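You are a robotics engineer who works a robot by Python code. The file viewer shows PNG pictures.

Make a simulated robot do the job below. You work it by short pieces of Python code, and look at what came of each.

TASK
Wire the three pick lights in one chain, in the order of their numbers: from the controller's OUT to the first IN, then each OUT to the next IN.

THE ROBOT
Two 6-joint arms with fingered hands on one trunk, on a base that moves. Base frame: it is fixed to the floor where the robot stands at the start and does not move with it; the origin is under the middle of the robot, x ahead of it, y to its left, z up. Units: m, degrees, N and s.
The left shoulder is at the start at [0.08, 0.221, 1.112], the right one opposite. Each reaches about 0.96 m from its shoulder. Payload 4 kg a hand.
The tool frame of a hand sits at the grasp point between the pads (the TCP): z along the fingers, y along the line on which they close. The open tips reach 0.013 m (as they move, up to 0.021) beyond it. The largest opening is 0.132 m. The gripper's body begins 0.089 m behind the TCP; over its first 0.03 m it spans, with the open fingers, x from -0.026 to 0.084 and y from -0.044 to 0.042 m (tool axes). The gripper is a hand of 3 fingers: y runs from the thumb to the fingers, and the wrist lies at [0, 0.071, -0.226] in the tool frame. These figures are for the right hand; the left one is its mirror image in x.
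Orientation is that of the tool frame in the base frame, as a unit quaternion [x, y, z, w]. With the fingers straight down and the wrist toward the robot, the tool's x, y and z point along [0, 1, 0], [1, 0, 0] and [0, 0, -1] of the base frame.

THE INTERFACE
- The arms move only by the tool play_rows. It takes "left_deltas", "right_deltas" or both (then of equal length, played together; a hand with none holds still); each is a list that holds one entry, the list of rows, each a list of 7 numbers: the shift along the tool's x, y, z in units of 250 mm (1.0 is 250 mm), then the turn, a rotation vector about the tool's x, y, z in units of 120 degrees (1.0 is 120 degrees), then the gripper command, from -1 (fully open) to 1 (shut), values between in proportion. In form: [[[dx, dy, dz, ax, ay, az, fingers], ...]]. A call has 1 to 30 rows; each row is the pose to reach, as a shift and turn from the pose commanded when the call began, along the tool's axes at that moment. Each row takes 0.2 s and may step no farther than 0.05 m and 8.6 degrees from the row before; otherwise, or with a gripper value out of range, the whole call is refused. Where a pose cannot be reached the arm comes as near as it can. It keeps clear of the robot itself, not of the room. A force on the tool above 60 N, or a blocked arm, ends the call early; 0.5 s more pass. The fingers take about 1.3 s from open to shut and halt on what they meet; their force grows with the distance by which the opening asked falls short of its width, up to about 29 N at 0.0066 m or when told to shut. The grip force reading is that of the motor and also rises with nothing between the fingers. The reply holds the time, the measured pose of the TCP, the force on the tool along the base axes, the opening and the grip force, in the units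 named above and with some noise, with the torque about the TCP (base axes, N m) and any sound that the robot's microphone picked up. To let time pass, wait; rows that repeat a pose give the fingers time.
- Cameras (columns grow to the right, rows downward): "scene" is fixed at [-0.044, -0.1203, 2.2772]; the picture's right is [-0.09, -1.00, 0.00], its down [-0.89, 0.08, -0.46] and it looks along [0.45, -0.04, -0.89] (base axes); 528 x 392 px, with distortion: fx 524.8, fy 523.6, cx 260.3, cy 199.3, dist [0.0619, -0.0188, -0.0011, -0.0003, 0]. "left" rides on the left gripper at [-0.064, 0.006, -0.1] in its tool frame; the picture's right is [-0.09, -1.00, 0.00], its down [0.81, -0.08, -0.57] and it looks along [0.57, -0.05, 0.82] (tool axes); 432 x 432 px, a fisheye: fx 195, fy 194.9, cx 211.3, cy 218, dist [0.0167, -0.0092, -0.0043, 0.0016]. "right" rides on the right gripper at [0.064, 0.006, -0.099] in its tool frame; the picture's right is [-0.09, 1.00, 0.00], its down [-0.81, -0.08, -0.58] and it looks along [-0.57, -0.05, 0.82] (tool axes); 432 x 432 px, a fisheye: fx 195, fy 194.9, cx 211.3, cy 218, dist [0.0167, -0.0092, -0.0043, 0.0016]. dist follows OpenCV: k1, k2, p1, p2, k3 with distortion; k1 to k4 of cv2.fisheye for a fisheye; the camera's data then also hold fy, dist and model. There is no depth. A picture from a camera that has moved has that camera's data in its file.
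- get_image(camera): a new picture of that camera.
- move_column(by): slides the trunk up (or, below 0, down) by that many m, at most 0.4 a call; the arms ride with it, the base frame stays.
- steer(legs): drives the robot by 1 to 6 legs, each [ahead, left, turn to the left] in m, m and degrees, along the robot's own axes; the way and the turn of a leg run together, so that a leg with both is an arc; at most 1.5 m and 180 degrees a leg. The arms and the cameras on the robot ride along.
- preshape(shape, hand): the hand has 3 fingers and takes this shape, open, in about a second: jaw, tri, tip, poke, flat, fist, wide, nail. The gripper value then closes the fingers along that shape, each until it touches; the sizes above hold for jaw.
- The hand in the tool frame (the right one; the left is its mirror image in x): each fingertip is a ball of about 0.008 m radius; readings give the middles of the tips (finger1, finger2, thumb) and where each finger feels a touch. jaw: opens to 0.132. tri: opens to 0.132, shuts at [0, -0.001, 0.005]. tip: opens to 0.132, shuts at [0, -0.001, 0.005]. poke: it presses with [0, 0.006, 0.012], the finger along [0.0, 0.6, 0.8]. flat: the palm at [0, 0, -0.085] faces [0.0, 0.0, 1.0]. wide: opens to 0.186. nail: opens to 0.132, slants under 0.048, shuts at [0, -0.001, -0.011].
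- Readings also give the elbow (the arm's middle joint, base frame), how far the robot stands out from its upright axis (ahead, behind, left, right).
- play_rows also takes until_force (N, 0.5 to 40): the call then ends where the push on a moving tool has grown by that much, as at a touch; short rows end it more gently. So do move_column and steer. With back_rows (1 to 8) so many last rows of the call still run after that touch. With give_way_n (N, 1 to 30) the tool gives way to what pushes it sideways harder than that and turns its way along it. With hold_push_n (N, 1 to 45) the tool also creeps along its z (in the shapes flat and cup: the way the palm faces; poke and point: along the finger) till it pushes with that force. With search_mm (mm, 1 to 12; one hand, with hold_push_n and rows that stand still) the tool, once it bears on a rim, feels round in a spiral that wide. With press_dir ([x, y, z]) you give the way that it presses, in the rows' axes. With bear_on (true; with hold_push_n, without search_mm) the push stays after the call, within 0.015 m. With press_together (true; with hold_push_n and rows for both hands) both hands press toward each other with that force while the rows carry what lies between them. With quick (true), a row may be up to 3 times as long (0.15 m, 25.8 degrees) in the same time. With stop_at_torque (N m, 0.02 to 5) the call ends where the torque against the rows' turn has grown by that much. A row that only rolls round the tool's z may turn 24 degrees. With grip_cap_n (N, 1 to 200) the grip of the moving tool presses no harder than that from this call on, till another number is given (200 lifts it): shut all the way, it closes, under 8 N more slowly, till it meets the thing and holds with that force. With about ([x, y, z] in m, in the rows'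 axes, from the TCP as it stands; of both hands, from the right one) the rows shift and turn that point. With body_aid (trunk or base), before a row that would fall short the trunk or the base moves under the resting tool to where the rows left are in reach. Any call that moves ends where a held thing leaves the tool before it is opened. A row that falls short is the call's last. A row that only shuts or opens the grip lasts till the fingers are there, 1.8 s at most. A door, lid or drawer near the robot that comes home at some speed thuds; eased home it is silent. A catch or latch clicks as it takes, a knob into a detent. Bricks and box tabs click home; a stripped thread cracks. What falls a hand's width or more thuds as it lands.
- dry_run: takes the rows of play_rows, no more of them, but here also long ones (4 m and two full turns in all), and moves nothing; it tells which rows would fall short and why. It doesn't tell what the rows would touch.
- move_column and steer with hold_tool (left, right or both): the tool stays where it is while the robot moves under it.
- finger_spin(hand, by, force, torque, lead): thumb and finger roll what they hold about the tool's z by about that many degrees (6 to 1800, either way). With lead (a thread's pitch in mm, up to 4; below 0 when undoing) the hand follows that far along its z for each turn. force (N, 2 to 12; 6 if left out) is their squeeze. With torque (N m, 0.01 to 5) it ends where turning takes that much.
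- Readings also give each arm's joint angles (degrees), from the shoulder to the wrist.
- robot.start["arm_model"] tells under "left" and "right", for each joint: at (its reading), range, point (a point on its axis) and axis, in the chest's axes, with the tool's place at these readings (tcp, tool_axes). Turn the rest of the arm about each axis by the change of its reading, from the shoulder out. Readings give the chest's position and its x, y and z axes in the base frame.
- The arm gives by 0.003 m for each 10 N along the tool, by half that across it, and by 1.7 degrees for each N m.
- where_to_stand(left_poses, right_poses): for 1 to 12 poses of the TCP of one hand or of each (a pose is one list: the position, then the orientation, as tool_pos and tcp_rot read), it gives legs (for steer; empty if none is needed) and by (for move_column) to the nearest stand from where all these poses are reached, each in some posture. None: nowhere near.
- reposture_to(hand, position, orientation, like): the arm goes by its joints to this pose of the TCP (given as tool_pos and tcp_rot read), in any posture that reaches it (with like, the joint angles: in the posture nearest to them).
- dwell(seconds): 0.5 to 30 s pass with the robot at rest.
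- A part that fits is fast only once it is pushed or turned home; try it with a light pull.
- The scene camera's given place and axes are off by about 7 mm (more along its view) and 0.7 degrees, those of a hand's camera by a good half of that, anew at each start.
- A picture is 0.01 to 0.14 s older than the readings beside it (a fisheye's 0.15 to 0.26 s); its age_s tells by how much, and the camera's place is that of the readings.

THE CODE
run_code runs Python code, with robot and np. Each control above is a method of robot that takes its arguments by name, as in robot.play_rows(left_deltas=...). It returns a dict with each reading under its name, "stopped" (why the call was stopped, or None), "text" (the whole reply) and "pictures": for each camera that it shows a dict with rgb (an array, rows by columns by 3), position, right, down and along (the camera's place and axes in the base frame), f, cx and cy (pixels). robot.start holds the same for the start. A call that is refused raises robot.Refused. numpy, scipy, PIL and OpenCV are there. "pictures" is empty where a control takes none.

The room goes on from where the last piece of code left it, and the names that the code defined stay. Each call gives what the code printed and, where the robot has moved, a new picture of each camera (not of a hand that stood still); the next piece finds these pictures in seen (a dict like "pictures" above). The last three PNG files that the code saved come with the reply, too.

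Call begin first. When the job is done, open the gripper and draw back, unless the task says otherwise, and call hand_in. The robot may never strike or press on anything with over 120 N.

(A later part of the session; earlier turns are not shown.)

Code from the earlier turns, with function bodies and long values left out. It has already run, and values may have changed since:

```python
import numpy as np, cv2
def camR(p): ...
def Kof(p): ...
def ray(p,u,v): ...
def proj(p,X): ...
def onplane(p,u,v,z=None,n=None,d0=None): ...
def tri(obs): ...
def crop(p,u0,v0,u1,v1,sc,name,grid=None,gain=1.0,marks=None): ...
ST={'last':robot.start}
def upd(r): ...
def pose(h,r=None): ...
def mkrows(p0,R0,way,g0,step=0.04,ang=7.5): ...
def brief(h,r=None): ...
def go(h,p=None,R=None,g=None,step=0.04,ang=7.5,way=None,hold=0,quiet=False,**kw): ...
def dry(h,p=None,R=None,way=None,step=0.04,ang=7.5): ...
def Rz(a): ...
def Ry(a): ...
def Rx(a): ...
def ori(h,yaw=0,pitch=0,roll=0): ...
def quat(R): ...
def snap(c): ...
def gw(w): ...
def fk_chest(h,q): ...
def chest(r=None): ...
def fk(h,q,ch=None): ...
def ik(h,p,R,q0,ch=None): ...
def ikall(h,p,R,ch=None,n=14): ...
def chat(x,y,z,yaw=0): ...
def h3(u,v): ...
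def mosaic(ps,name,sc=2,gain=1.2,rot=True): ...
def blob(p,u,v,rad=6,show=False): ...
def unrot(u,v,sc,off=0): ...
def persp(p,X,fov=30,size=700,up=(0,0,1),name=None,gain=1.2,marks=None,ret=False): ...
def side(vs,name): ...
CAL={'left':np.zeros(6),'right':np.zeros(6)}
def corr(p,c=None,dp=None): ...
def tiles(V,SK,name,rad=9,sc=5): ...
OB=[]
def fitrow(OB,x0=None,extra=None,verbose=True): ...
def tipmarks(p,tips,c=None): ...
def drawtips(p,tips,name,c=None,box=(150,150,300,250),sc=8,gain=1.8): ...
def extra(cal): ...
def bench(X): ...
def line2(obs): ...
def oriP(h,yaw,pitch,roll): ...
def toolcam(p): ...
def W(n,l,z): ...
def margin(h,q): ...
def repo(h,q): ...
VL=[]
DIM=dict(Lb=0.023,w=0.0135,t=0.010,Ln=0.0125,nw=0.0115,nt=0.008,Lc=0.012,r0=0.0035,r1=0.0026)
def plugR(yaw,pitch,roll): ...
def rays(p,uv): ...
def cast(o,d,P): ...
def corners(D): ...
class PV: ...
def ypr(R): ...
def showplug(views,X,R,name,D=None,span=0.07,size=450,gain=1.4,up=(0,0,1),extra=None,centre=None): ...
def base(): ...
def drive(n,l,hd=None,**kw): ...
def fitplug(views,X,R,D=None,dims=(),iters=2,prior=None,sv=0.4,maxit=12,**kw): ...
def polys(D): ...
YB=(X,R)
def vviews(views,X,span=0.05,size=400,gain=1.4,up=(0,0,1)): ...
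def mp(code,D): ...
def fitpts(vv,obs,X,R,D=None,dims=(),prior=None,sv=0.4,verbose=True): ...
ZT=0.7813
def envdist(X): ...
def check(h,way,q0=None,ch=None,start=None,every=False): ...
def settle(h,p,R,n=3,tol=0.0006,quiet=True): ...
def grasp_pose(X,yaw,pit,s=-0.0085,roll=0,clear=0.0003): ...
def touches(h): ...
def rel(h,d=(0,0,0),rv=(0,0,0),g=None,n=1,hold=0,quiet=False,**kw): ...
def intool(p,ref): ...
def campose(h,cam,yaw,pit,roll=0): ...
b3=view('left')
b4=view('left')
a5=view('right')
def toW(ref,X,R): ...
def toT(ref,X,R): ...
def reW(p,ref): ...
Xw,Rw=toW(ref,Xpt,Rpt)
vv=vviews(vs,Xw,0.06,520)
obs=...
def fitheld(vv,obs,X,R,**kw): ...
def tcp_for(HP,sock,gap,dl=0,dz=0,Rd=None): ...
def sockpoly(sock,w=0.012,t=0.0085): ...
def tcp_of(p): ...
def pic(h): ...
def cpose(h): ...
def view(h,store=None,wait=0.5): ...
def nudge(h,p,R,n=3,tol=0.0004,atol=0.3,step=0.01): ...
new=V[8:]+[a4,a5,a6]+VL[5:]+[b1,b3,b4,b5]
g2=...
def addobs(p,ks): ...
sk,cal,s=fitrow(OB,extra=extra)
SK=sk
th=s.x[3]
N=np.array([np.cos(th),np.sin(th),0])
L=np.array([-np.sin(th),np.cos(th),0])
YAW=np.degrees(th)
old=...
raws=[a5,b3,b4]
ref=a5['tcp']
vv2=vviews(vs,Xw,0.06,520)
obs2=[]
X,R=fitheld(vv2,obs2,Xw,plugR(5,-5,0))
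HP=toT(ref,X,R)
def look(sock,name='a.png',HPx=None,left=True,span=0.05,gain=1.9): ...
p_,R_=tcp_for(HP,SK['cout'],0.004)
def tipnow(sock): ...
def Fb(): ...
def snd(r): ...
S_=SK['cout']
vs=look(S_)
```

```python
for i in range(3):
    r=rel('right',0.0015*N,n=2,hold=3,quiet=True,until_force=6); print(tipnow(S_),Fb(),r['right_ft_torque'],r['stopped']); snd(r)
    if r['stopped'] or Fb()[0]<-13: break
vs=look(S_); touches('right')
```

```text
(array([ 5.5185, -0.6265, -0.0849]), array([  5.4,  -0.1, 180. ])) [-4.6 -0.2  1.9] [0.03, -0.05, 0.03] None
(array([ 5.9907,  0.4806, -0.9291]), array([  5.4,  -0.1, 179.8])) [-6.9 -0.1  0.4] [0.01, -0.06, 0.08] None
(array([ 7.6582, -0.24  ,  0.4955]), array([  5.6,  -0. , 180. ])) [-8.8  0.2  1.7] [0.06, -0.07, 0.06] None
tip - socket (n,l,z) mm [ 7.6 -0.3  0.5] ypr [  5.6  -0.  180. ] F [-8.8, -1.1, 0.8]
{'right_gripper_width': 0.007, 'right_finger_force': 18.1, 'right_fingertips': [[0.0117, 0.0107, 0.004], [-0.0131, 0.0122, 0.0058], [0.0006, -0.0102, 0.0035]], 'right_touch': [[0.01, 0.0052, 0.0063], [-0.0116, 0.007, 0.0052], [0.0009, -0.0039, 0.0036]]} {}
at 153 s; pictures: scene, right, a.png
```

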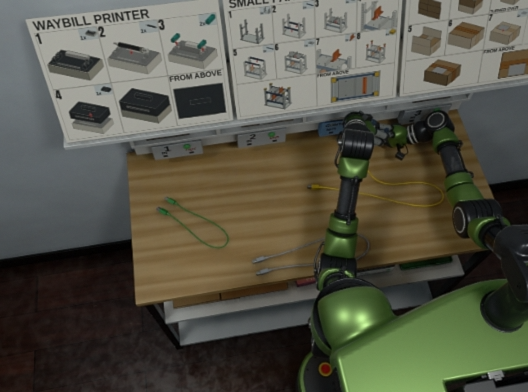

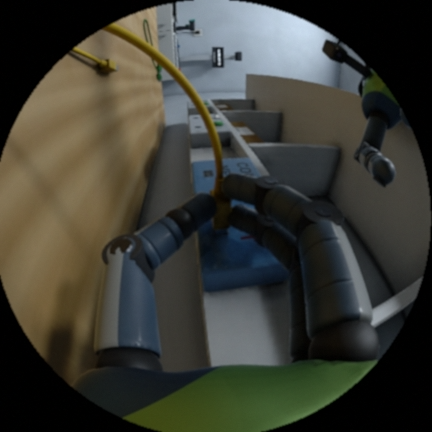

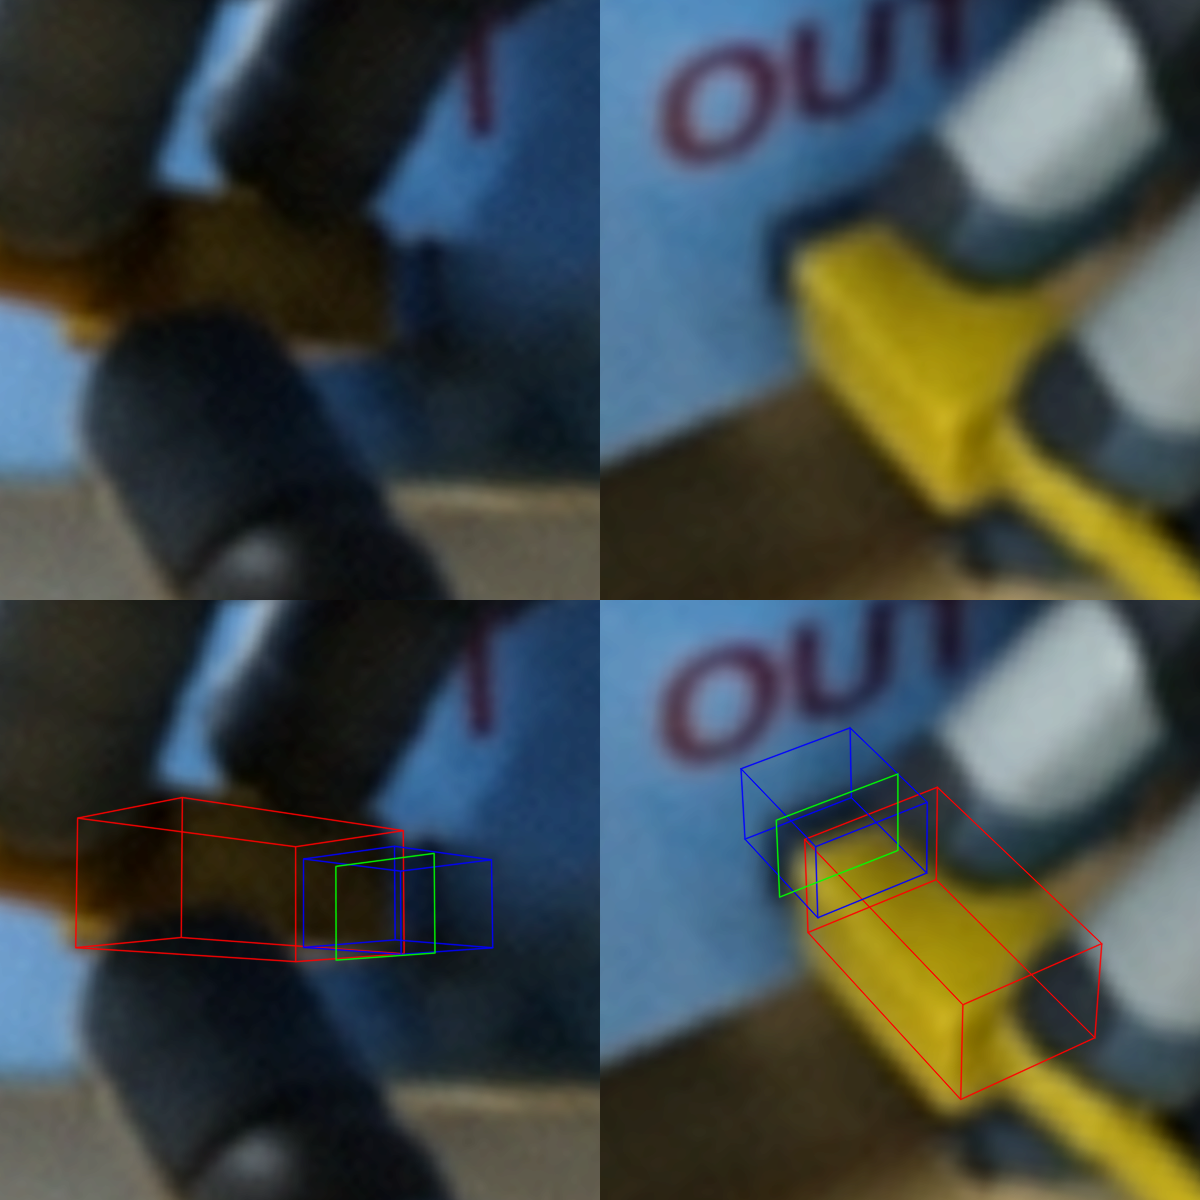

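```python
for i in range(7):
    r=rel('right',0.0015*N,n=2,hold=3,quiet=True,until_force=7); print(tipnow(S_),Fb(),r['right_ft_torque'],r['stopped']); snd(r)
    if r['stopped'] or Fb()[0]<-16: break
vs=look(S_); touches('right')
```

```text
(array([8.1293, 0.0743, 0.5   ]), array([  5.6,  -0. , 180. ])) [-9.6 -1.6  1.7] [0.0, -0.03, 0.08] None
(array([ 9.2837, -0.2779, -0.4303]), array([  5.6,  -0.1, 179.9])) [-13.9  -0.3   1.1] [0.05, -0.05, 0.09] None
(array([11.2985, -0.5004,  0.4709]), array([  5.6,  -0. , 179.9])) [-10.2  -1.4   0.3] [0.07, -0.07, 0.07] None
(array([12.8576,  0.2143, -0.4406]), array([  5.6,  -0.2, 179.9])) [-11.3  -2.1  -0.2] [0.03, -0.03, 0.06] None
   >> heard: snap
(array([13.1824,  0.0396, -0.5713]), array([  5.7,  -0.2, 179.9])) [-13.8  -1.2   0.8] [0.03, -0.05, 0.08] None
(array([14.3118,  0.3923, -0.5981]), array([  5.9,  -0.1, 179.9])) [-18.   -2.3   1.5] [0.03, -0.08, 0.16] None
tip - socket (n,l,z) mm [14.4  0.4 -0.6] ypr [  5.9  -0.1 179.9] F [-18.9, -4.0, 0.7]
{'right_gripper_width': 0.0073, 'right_finger_force': 17.7, 'right_fingertips': [[0.0117, 0.0107, 0.004], [-0.0131, 0.0122, 0.0058], [0.0006, -0.0102, 0.0035]], 'right_touch': [[0.0108, 0.0047, 0.0061], [-0.0105, 0.0072, 0.0052], [0.0005, -0.0045, 0.0029]]} {}
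at 161 s; pictures: scene, right, a.png
```

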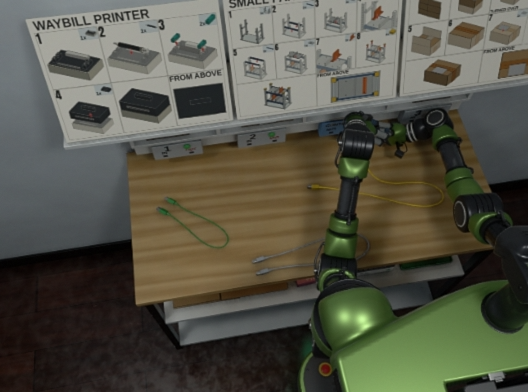

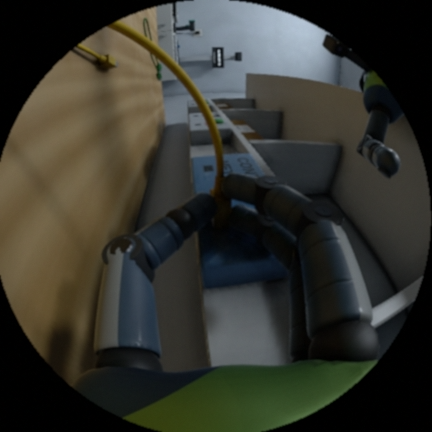

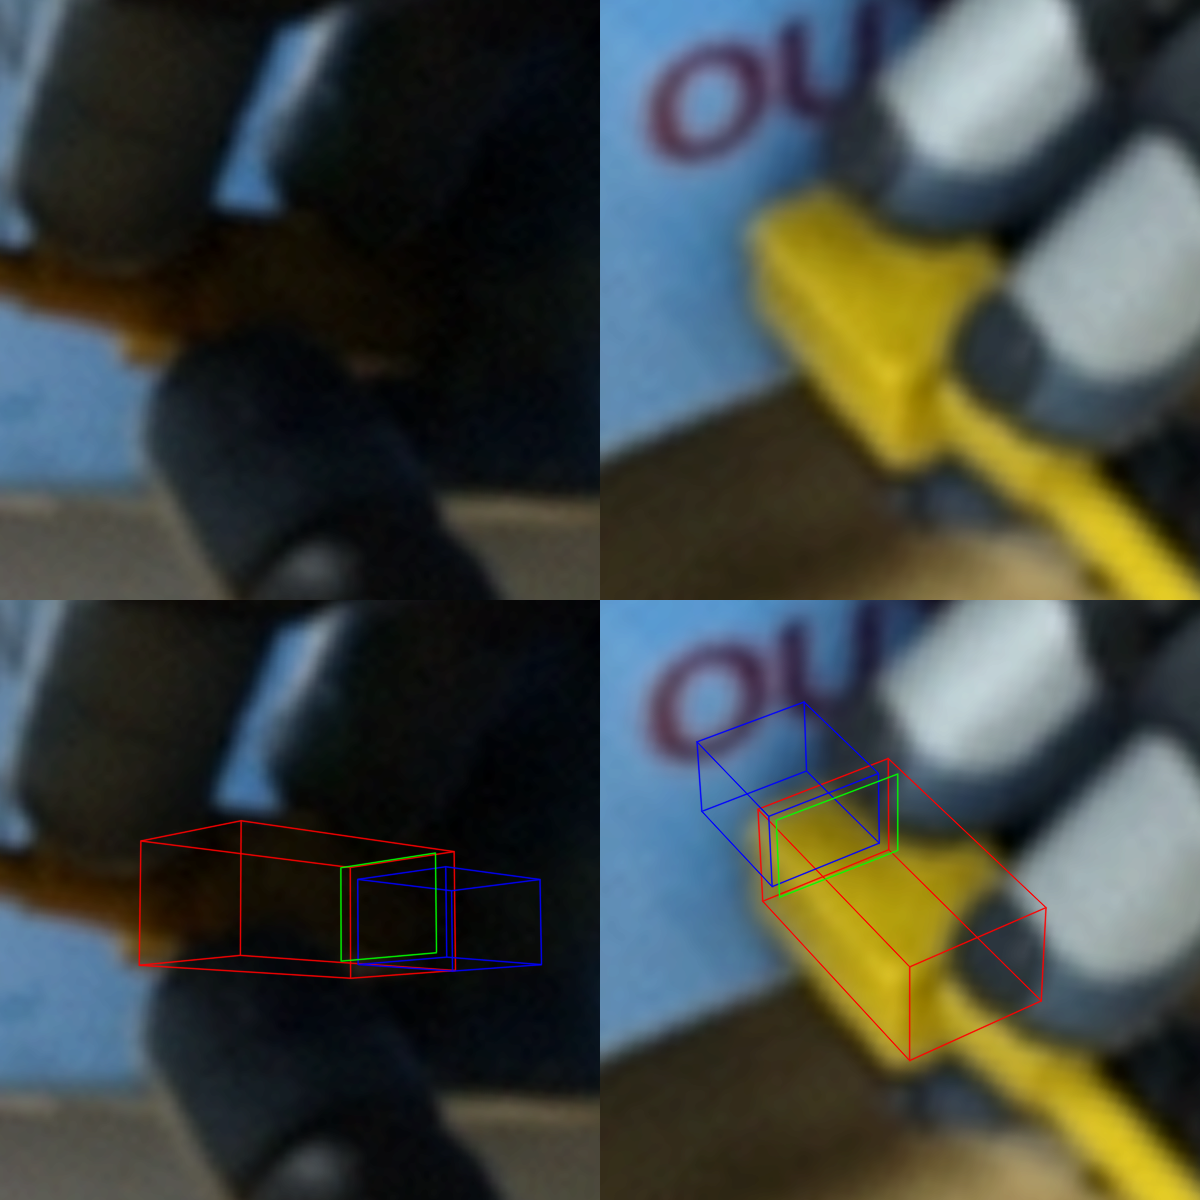

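```python
def unload_and_pull(S_,pull=3.0):
    f=Fb()[0]; rel('right',-N*max(0,-f)*0.00028,n=3,hold=3,quiet=True); print('unloaded',tipnow(S_)[0],Fb())
    for i in range(5):
        r=rel('right',-0.001*N,hold=3,quiet=True); print('pull',tipnow(S_)[0],Fb()); snd(r)
        if Fb()[0]>pull: break
    rel('right',N*max(0,Fb()[0]+1)*0.00035,n=2,hold=3,quiet=True); print('rest',tipnow(S_)[0],Fb())
unload_and_pull(S_)
```

```text
unloaded [13.103   0.2713 -0.2435] [-3.1 -1.1 -0.7]
pull [12.974   0.2223 -0.1088] [-2.5 -2.1 -1. ]
pull [12.8289 -0.8509  0.8038] [ 0.4 -1.6 -0.2]
pull [12.7294 -0.8428  0.7104] [ 0.7 -1.7  0. ]
pull [12.5137 -0.8807  1.0712] [ 3.7  0.2 -0.7]
rest [12.534  -0.7088  0.8522] [ 2.4 -0.1 -0.5]
at 167 s; pictures: scene
```

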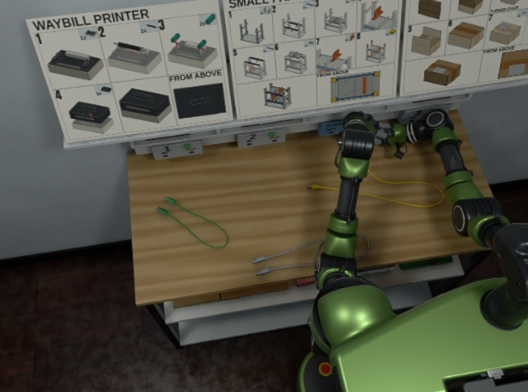

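```python
def release(w=0.022):
    for i in range(4):
        if Fb()[0]<-1.0: break
        rel('right',0.001*N,hold=2,quiet=True)
    print(Fb())
    r=rel('right',g=gw(w),hold=2); snd(r); touches('right')
    r=rel('right',-0.004*N-0.004*L,hold=1,until_force=4,quiet=True); print(Fb(),r['stopped'])
    r=rel('right',-0.008*N-0.035*L,n=4,until_force=4,quiet=True); print(Fb(),r['stopped']); snd(r)
release()
a=view('right'); b=pic('left')
Xh=SK['cout']-N*DIM['Lb']/2
showplug([corr(a),corr(b)],Xh,plugR(YAW,0,0),'a.png',span=0.07,size=500,gain=1.9)
```

```text
[-2.4 -0.7  0. ]
right t 169.5 pos [0.8623, -0.4982, 0.8911] q [-0.001, 0.667, 0.744, 0.039] F [0.8, -1.2, 0.3] T [0.02, -0.02, 0.01] w 0.0232 gf 0.1 J [5.2, 42.5, 0.0, 43.7, 56.6, -83.0, -93.8] stopped: None
{'right_gripper_width': 0.0232, 'right_finger_force': 0.1, 'right_fingertips': [[0.0121, 0.0191, 0.0048], [-0.0118, 0.0186, 0.0048], [0.0006, -0.0201, 0.0039]]} {}
[-0.3 -0.6 -0.6] None
[-0.  -0.3 -0.3] None
at 173 s; pictures: scene, right, a.png
```

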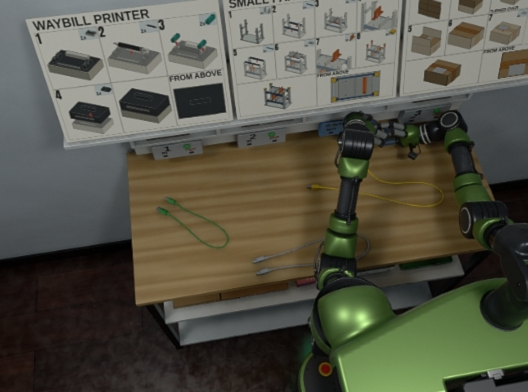

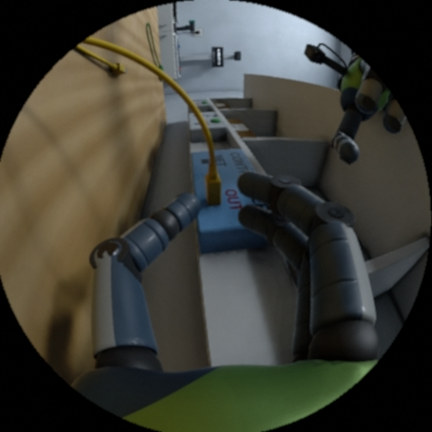

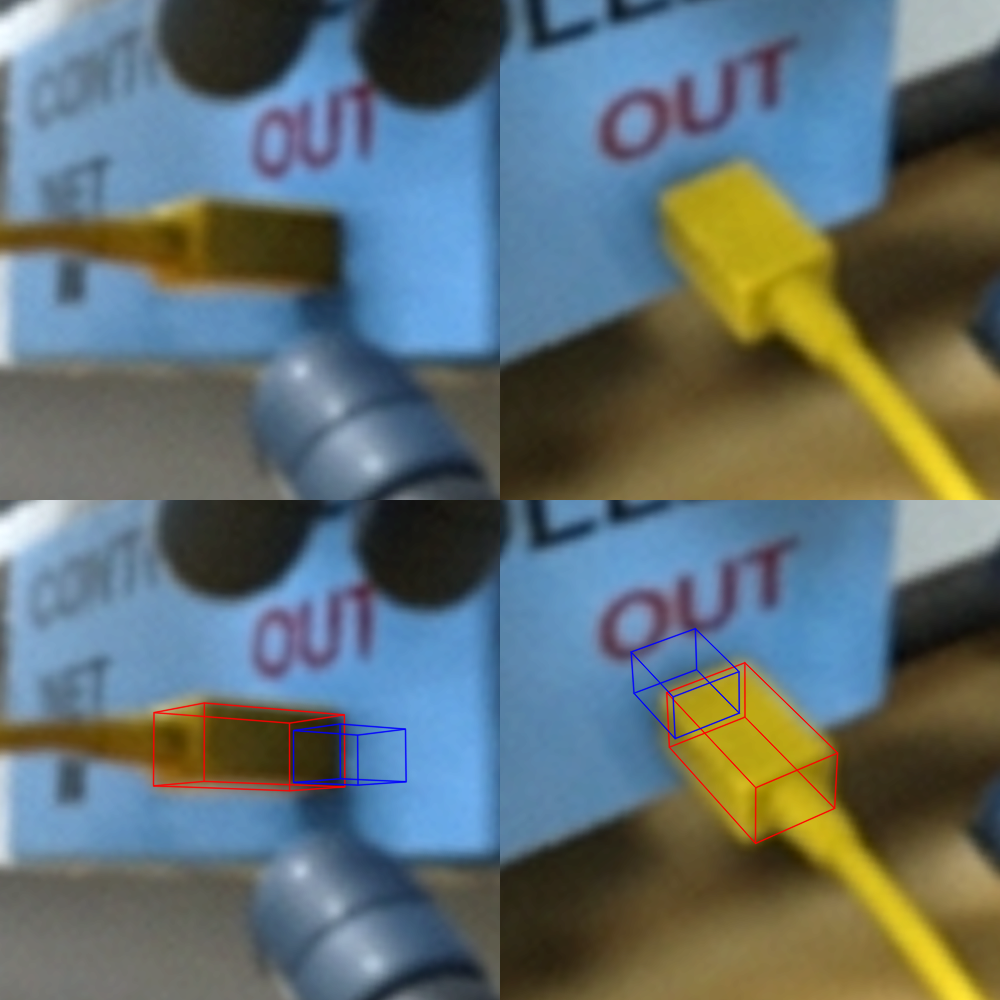

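```python
pr,Rr_=pose('right')
check('right',[(W(-0.07,-0.09,0.93),Rr_,None)])
go('right',W(-0.07,-0.09,0.93),Rr_)
way=[(W(-0.13,0.12,0.97),None,None),([0.73,-0.35,0.88],oriP('left',-55,50,0),None)]
check('left',way); go('left',way=way); b1=view('left')
go('left',[0.745,-0.385,0.84],oriP('left',-82,48,0)); b2=view('left')
vs=[corr(b1),corr(b2)]
showplug(vs,*YB,'a.png',span=0.07,size=600,gain=1.8)
```

```text
rows 2 end q [ 14.  35.  64.  57. -97. -88.] margin 18.238 @1; ikerr -0.000 @1; jump -8.481 @1; wrist 0.086 face@0; elbow 0.183 table@1; fore 0.169 table@0; tcp 0.051 face@0; cam 0.091 table@0;
right t 173.9 pos [0.819, -0.5843, 0.9296] q [0.0, 0.667, 0.744, 0.039] F [0.4, 0.7, -0.2] T [-0.01, 0.0, 0.0] w 0.0232 gf 0.1 J [13.6, 33.5, 0.0, 65.8, 56.9, -97.1, -87.3] stopped: None
rows 8 end q [   1.    7.  113.   14.  -62. -132.] margin 29.737 @4; ikerr -0.000 @6; jump -5.195 @7; wrist 0.111 ledge@0; elbow 0.164 table@2; fore 0.185 table@7; tcp 0.090 face@0; cam 0.092 table@7;
left t 176.1 pos [0.7299, -0.3474, 0.8811] q [0.804, -0.419, 0.373, 0.196] F [-0.2, 0.2, -0.4] T [0.03, -0.02, -0.01] w 0.0301 gf 0.0 J [1.5, 6.9, 0.0, 114.2, 14.6, -62.2, -132.7] stopped: None
left t 178.0 pos [0.7455, -0.385, 0.8391] q [0.69, -0.6, 0.307, 0.266] F [0.3, -0.5, 0.1] T [0.0, 0.01, 0.01] w 0.0301 gf 0.0 J [2.3, 16.6, 0.0, 94.9, 38.8, -65.6, -163.0] stopped: None
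at 178 s; pictures: scene, right, left, a.png
```

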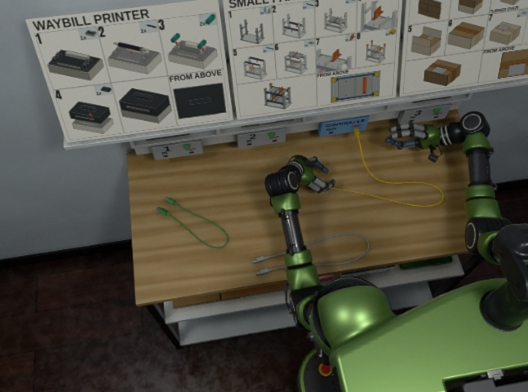

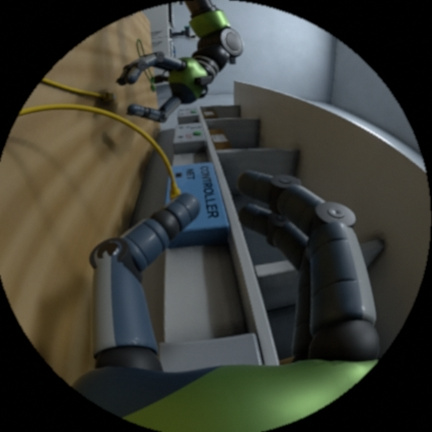

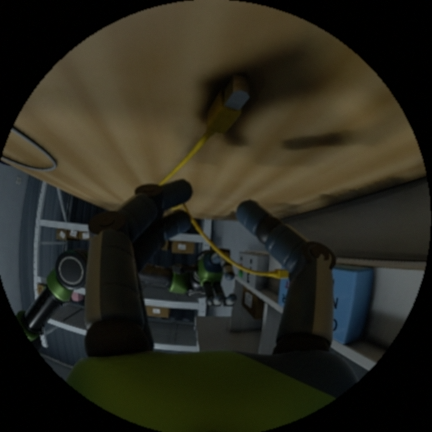

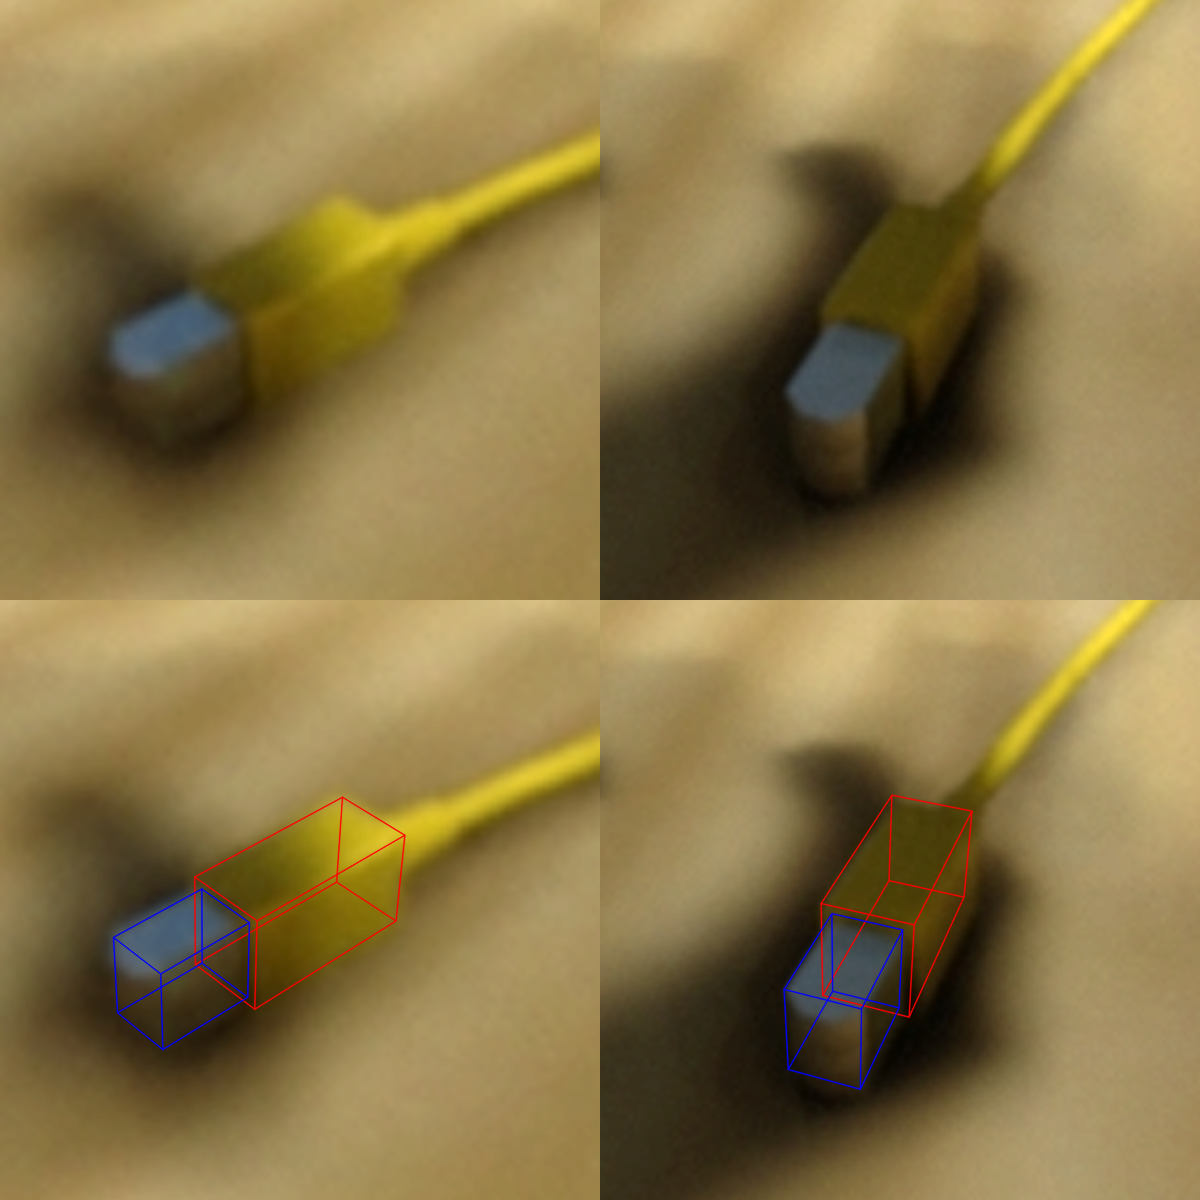

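```python
vv=vviews(vs,YB[0],0.07,600)
obs=[{'bf++':(192,277),'br++':(338,197),'bf+-':(248,315),'bf--':(254,410),'br--':(400,322),'nr++':(196,292),'nr+-':(238,320),'nf++':(111,338)},
{'bf++':(224,308),'br++':(300,203),'bf+-':(315,335),'bf--':(316,420),'br--':(375,305),'nr++':(236,324),'nr+-':(304,339),'nf++':(185,392),'nf+-':(264,408)}]
def ontable(X,R):
    low=min((X+corners(DIM)[0]@R.T)[:,2]); return [(low-ZT)/0.0005]
X,R,D=fitpts(vv,obs,YB[0],plugR(84,0,90),sv=0.8,prior=ontable); YB=(X,R)
vg=[corr(VL[2]),corr(VL[3]),corr(VL[1])]
g1=np.array([0.6933,0.1308,0.7891]); g2=np.array([0.726,0.105,0.789])
v1=vviews(vg,g1,0.06,500,1.7); v2=vviews(vg,g2,0.06,500,1.7)
crop(np.vstack([np.hstack([v['rgb'] for v in v1]),np.hstack([v['rgb'] for v in v2])]),0,0,1500,1000,1,'a.png',50)
```

```text
X [ 0.7418 -0.3511  0.788 ] ypr [83.3  0.2 91.9] {} rms mm 0.37 sd mm [0.7 0.9 0.5] sd deg [0.9 0.5 0.6] dv [-0.2 -0.5  0.3  0.5]
at 178 s; pictures: a.png
```

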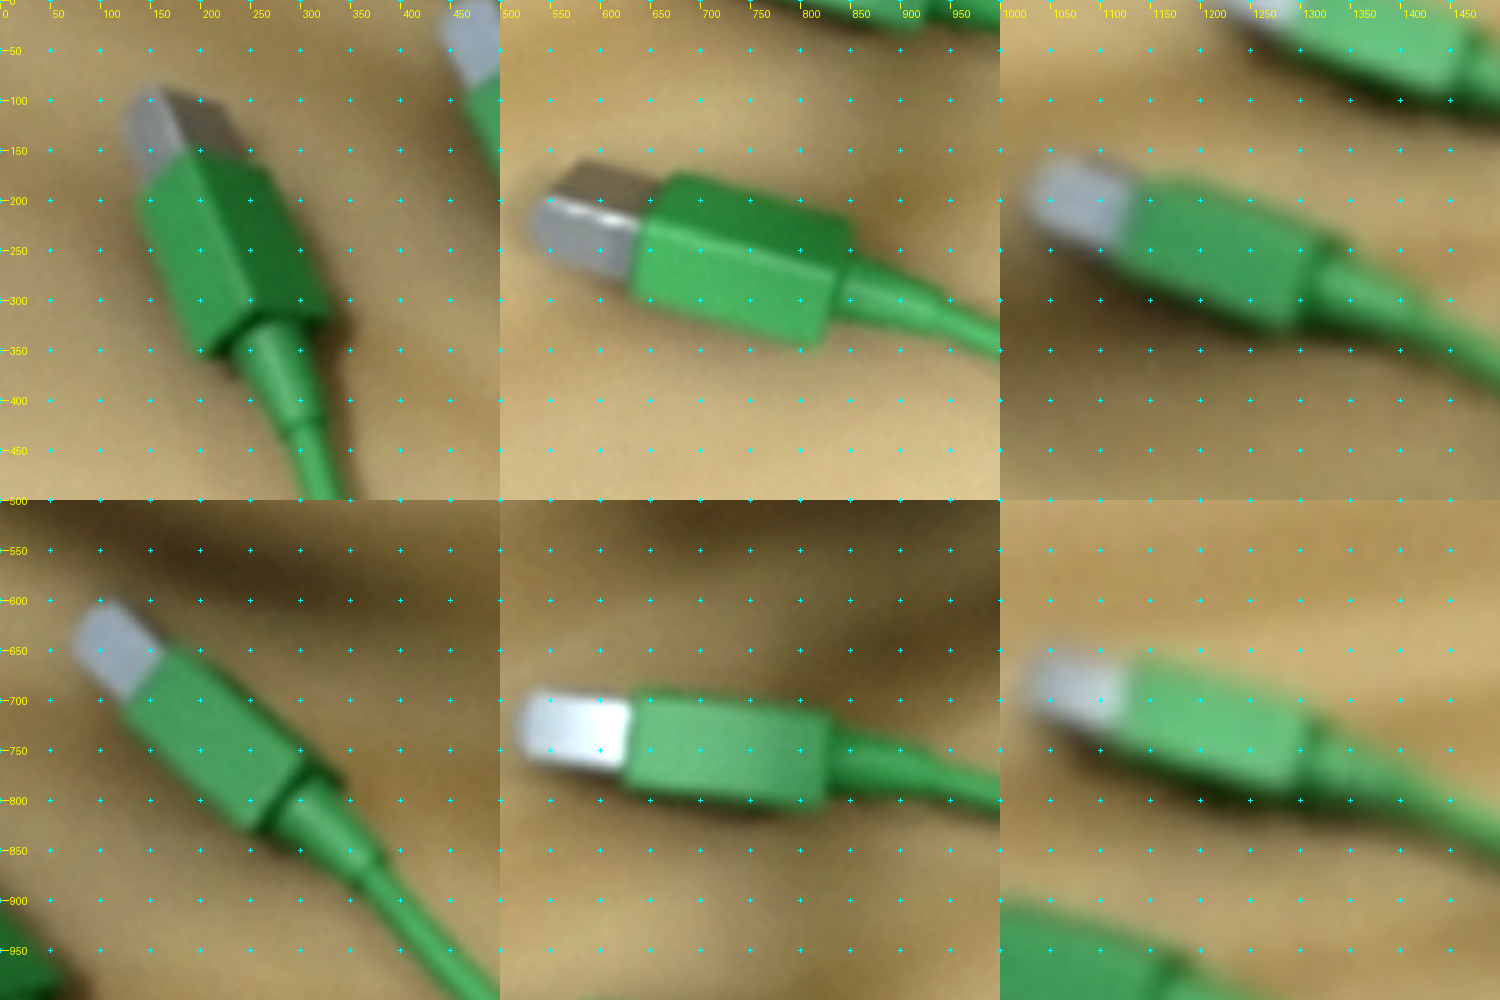

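```python
o1=[{'bf++':(185,152),'br++':(252,318),'bf+-':(134,200),'br+-':(200,362),'bf-+':(268,172),'br-+':(331,316)},
{'bf++':(145,222),'br++':(338,268),'bf+-':(128,293),'br+-':(318,352),'bf-+':(178,171),'br-+':(352,220)}]
o2=[{'bf++':(178,143),'br++':(305,258),'bf+-':(120,208),'br+-':(250,332),'br-+':(345,282)},
{'bf++':(135,188),'br++':(335,213),'bf+-':(122,285),'br+-':(320,308)}]
G1=fitpts(v1[:2],o1,g1,plugR(55,0,55),sv=0.8)[:2]; G2=fitpts(v2[:2],o2,g2,plugR(55,0,55),sv=0.8)[:2]
fitpts(v1[:2],o1,g1,plugR(55,0,55),sv=0.8,dims=('Lb','w','t'))
print(ontable(*G1),ontable(*G2),bench(G1[0]),bench(G2[0]))
showplug(vg,*G1,'a.png',size=400,span=0.06);showplug(vg,*G2,'b.png',size=400,span=0.06)
```

```text
X [0.6926 0.132  0.7867] ypr [55.5  0.8 39.8] {} rms mm 0.43 sd mm [0.8 0.7 1.2] sd deg [1.4 0.9 1.2] dv [-0.7  0.2  0.3 -0.8]
X [0.7269 0.1069 0.7886] ypr [53.5  0.  56.8] {} rms mm 0.32 sd mm [1.  0.6 1.2] sd deg [1.7 0.7 1.6] dv [-0.3  0.3  0.1 -0.4]
X [0.6924 0.132  0.7872] ypr [55.9  2.3 41.8] {'Lb': 23.0, 'w': 14.1, 't': 10.2} rms mm 0.37 sd mm [1.2 0.7 2.5] sd deg [1.5 0.8 1.1] dv [-0.5  0.4  0.2 -0.8]
[np.float64(-5.7869646916468565)] [np.float64(-1.8535685486344988)] [-0.1342  0.6352  0.7867] [-0.1022  0.6071  0.7886]
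at 178 s; pictures: a.png, b.png
```

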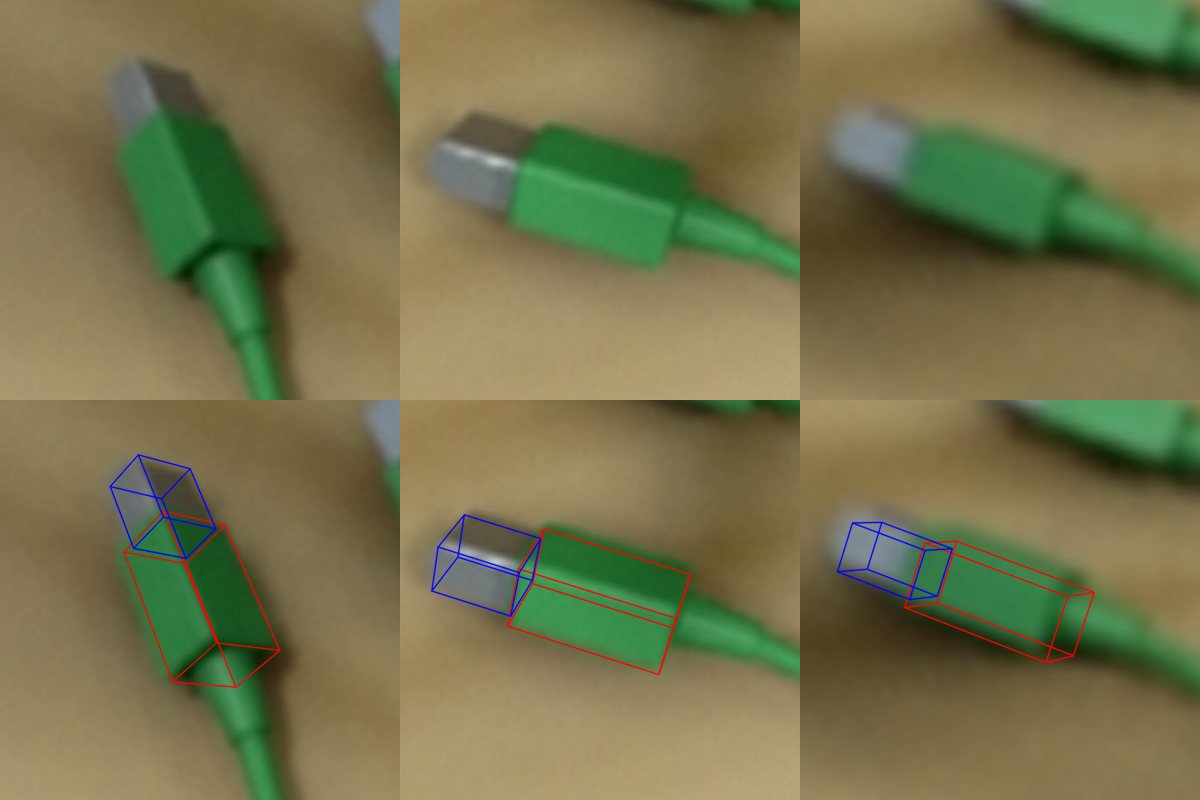

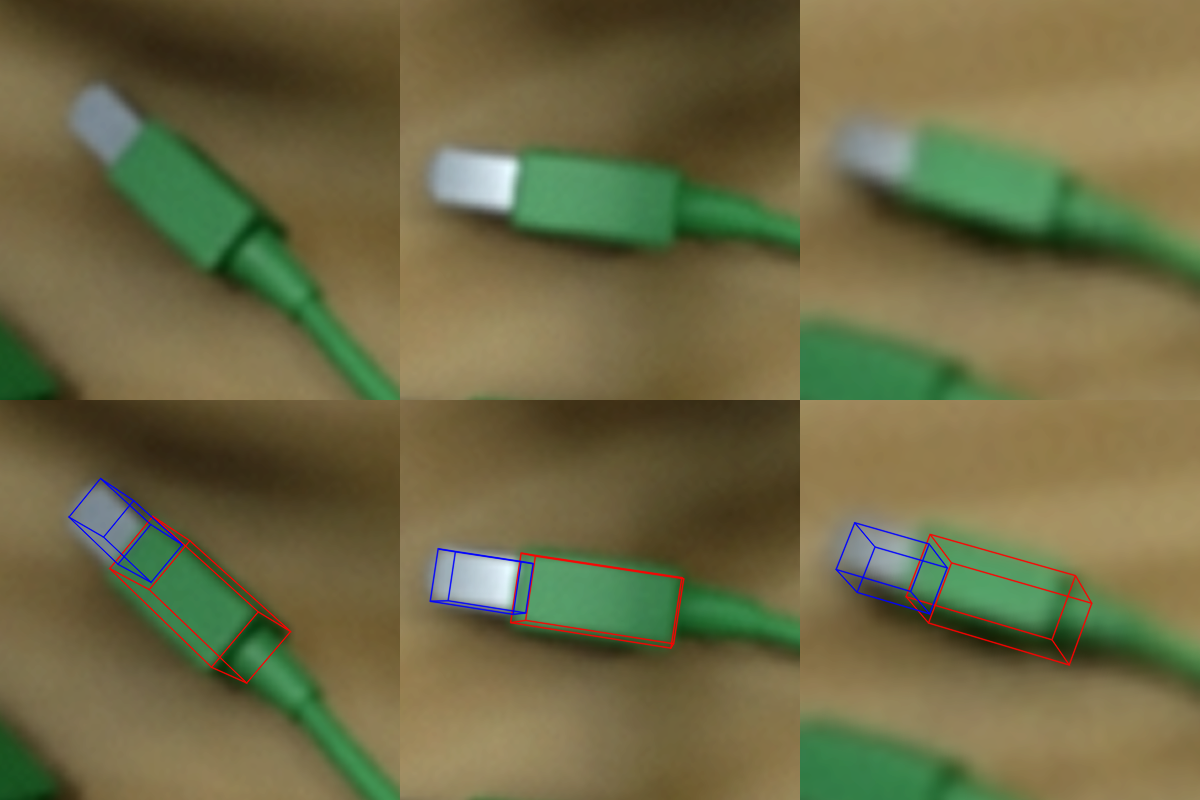

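```python
lib11=r'''
def grasp_pose(h,X,yaw,pit,s=-0.0085,roll=0,clear=0.0003,w=0.012,side=0.0):
    R=oriP(h,yaw,pit,roll); a=Rz(yaw)@[1,0,0]; lf=Rz(yaw)@[0,1,0]
    mid=np.array(X,float)+s*a; p=mid-R@[0,0,0.0045]; y=w/2+0.008
    low=min((R@t)[2] for t in np.array([[.012,y,.0055],[-.012,y,.0055],[0,-y,.004]]))
    dz=ZT+0.008+clear-low-p[2]
    up=Rz(yaw)@Rx(roll)@[0,0,1]
    return p+up*dz/up[2]+side*lf,R
'''
open('/workdir/lib11.py','w').write(lib11); exec(lib11)
G1=fitpts(v1[:2],o1,g1,plugR(55,0,55),sv=0.8,prior=ontable)[:2]; G2=fitpts(v2[:2],o2,g2,plugR(55,0,55),sv=0.8,prior=ontable)[:2]
pg,Rg=grasp_pose('left',G1[0],55.5,3,roll=-20,w=0.014); print(pg)
way=[([0.72,-0.33,0.90],None,None),(W(-0.2,0.4,0.88),oriP('left',-10,35,0),None),(pg+[-0.01,-0.01,0.04],Rg,None)]
q=check('left',way)
pn,Rn=grasp_pose('left',W(-0.28,0.655,0.788),80,3,roll=20)
check('left',[(pg,Rg,None),(pg+[0,0,0.02],Rg,None),(pn+[0,0,0.02],Rn,None),(pn,Rn,None)],q0=q,start=(way[-1][0],Rg))
pg2,Rg2=grasp_pose('left',G2[0],53.5,3,roll=-15,w=0.014)
pn2,Rn2=grasp_pose('left',W(-0.27,0.33,0.788),-40,3,roll=15)
check('left',[(pg2,Rg2,None),(pg2+[0,0,0.03],Rg2,None),(pn2+[0,0,0.02],Rn2,None),(pn2,Rn2,None)],q0=q,start=(way[-1][0],Rg))
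```

```text
X [0.692  0.1319 0.7889] ypr [55.3 -0.  40. ] {} rms mm 0.45 sd mm [0.8 0.6 0.7] sd deg [1.4 0.9 1.3] dv [-0.4  0.9 -0.  -0.6]
X [0.7265 0.1069 0.7894] ypr [53.5 -0.1 56.7] {} rms mm 0.32 sd mm [0.8 0.6 0.6] sd deg [1.8 0.7 1.6] dv [-0.1  0.5 -0.  -0.3]
[0.6842 0.1267 0.7985]
rows 23 end q [  35.   45.   61.  -21. -108.  -80.] margin 6.684 @22; ikerr -0.000 @22; jump -10.708 @22; wrist 0.086 ledge@22; elbow 0.169 table@2; fore 0.176 ledge@22; tcp 0.057 table@22; cam 0.075 table@0;
rows 11 end q [  30.   38.   60.  -59. -115.  -75.] margin 0.000 @6; ikerr -0.314 @9; jump -6.365 @7; wrist 0.095 ledge@3; elbow 0.195 table@9; fore 0.174 ledge@4; tcp 0.017 table@1; cam 0.088 table@10;
rows 17 end q [  -1.   -8.  125.  -35.  -74. -138.] margin 10.490 @3; ikerr -0.000 @4; jump -12.437 @3; wrist 0.075 ledge@2; elbow 0.168 table@8; fore 0.133 ledge@2; tcp 0.016 table@1; cam 0.092 table@16;
at 178 s; pictures: none, as the robot has not moved
```

```python
cp,cR=chest()
for dz in (0.06,0.10):
  ch=(cp+[0,0,dz],cR)
  for yaw in (60,75):
    pn,Rn=grasp_pose('left',W(-0.28,0.655,0.788),yaw,3,roll=20)
    check('left',[(pg,Rg,None),(pg+[0,0,0.02],Rg,None),(pn+[0,0,0.02],Rn,None),(pn,Rn,None)],q0=q,start=(way[-1][0],Rg),ch=ch)
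  check('left',[(pg2,Rg2,None),(pg2+[0,0,0.02],Rg2,None),(pn2+[0,0,0.02],Rn2,None),(pn2,Rn2,None)],q0=q,start=(way[-1][0],Rg),ch=ch)
  check('right',[(W(-0.16,-0.12,0.93),oriP('right',15,30,60),None)],ch=ch)
```

```text
rows 10 end q [  30.   36.   53.  -58. -108.  -74.] margin 4.789 @8; ikerr -0.000 @0; jump -14.429 @0; wrist 0.096 ledge@2; elbow 0.253 table@8; fore 0.164 ledge@2; tcp 0.017 table@1; cam 0.088 table@9;
rows 10 end q [  31.   47.   34.  -51. -114.  -59.] margin 0.000 @8; ikerr -0.070 @8; jump -17.512 @8; wrist 0.095 ledge@3; elbow 0.290 table@6; fore 0.164 ledge@2; tcp 0.017 table@1; cam 0.088 table@9;
rows 17 end q [  -1.  -11.  117.  -37.  -65. -132.] margin 18.275 @1; ikerr -0.000 @2; jump -22.189 @1; wrist 0.085 ledge@2; elbow 0.220 table@8; fore 0.122 ledge@2; tcp 0.016 table@1; cam 0.092 table@16;
rows 5 end q [  12.   13.  107.   22. -102.  -79.] margin 13.266 @4; ikerr -0.000 @4; jump -11.690 @1; wrist 0.120 ledge@2; elbow 0.214 table@2; fore 0.202 ledge@0; tcp 0.089 face@0; cam 0.122 table@0;
rows 10 end q [  30.   39.   42.  -56. -104.  -67.] margin 8.862 @8; ikerr -0.000 @8; jump -24.241 @0; wrist 0.096 ledge@2; elbow 0.297 table@8; fore 0.155 ledge@2; tcp 0.017 table@1; cam 0.088 table@9;
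rows 10 end q [  31.   54.   12.  -47. -104.  -47.] margin 5.167 @8; ikerr -0.026 @9; jump -24.241 @0; wrist 0.095 ledge@3; elbow 0.293 ledge@9; fore 0.155 ledge@2; tcp 0.017 table@1; cam 0.088 table@9;
rows 17 end q [-13.  48.   2. -69. -97. -91.] margin 0.000 @3; ikerr -1.185 @15; jump -30.796 @0; wrist 0.085 ledge@2; elbow 0.234 ledge@10; fore 0.087 ledge@6; tcp 0.016 table@1; cam 0.092 table@16;
rows 5 end q [ 12.  11. 102.  22. -96. -82.] margin 19.153 @4; ikerr -0.000 @1; jump -13.088 @1; wrist 0.120 ledge@2; elbow 0.250 table@2; fore 0.192 ledge@0; tcp 0.089 face@0; cam 0.122 table@0;
at 178 s; pictures: none, as the robot has not moved
```

```python
go('left',[0.72,-0.33,0.87],None)
go('right',W(-0.17,-0.12,0.91),oriP('right',15,35,60))
r=upd(robot.move_column(by=0.06)); print(r['chest position'],r['stopped'])
way=[(W(-0.2,0.4,0.88),oriP('left',-10,35,0),gw(0.029)),(pg+[-0.01,-0.01,0.04],Rg,None),(pg+Rg@[0,0,-0.022],Rg,None)]
check('left',way); go('left',way=way); go('left',*way[-1][:2]); b=view('left')
def tipsat(h,p,R,w): y=w/2+0.008; return np.array([p+R@[.012,y,.005],p+R@[-.012,y,.005],p+R@[0,-y,.004]])
showplug([corr(b)],*G1,'a.png',span=0.09,size=600,gain=1.8,extra=[tipsat('left',pg,Rg,0.029)])
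```

```text
left t 179.4 pos [0.7193, -0.3304, 0.8708] q [0.69, -0.599, 0.307, 0.265] F [0.1, -0.3, 1.2] T [0.03, -0.03, 0.02] w 0.0301 gf 0.0 J [9.6, 15.8, 0.0, 101.2, 42.2, -74.1, -164.5] stopped: None
right t 181.3 pos [0.7243, -0.6241, 0.9109] q [0.043, 0.838, 0.508, 0.197] F [-0.2, -1.1, 0.9] T [0.02, 0.0, -0.02] w 0.0233 gf 0.0 J [11.7, 11.1, 0.0, 115.8, 22.1, -104.6, -73.1] stopped: None
[0.1232, -0.5242, 1.3096] None
rows 21 end q [ 35.  47.  45. -20. -94. -75.] margin 11.955 @0; ikerr -0.000 @18; jump -12.024 @19; wrist 0.086 ledge@19; elbow 0.224 table@14; fore 0.170 ledge@20; tcp 0.038 table@20; cam 0.110 table@20;
left t 188.0 pos [0.6761, 0.1319, 0.8193] q [0.87, 0.462, 0.102, 0.141] F [-0.8, 0.6, 0.4] T [0.02, 0.02, -0.03] w 0.0301 gf 0.0 J [35.6, 46.1, 0.0, 47.0, -20.1, -95.3, -75.8] stopped: None
left t 188.5 pos [0.678, 0.1283, 0.8187] q [0.87, 0.462, 0.102, 0.141] F [-0.5, -0.3, 0.0] T [-0.02, 0.02, 0.03] w 0.0301 gf 0.0 J [35.3, 45.9, 0.0, 47.4, -20.1, -95.6, -75.6] stopped: None
at 189 s; pictures: scene, right, left, a.png
```

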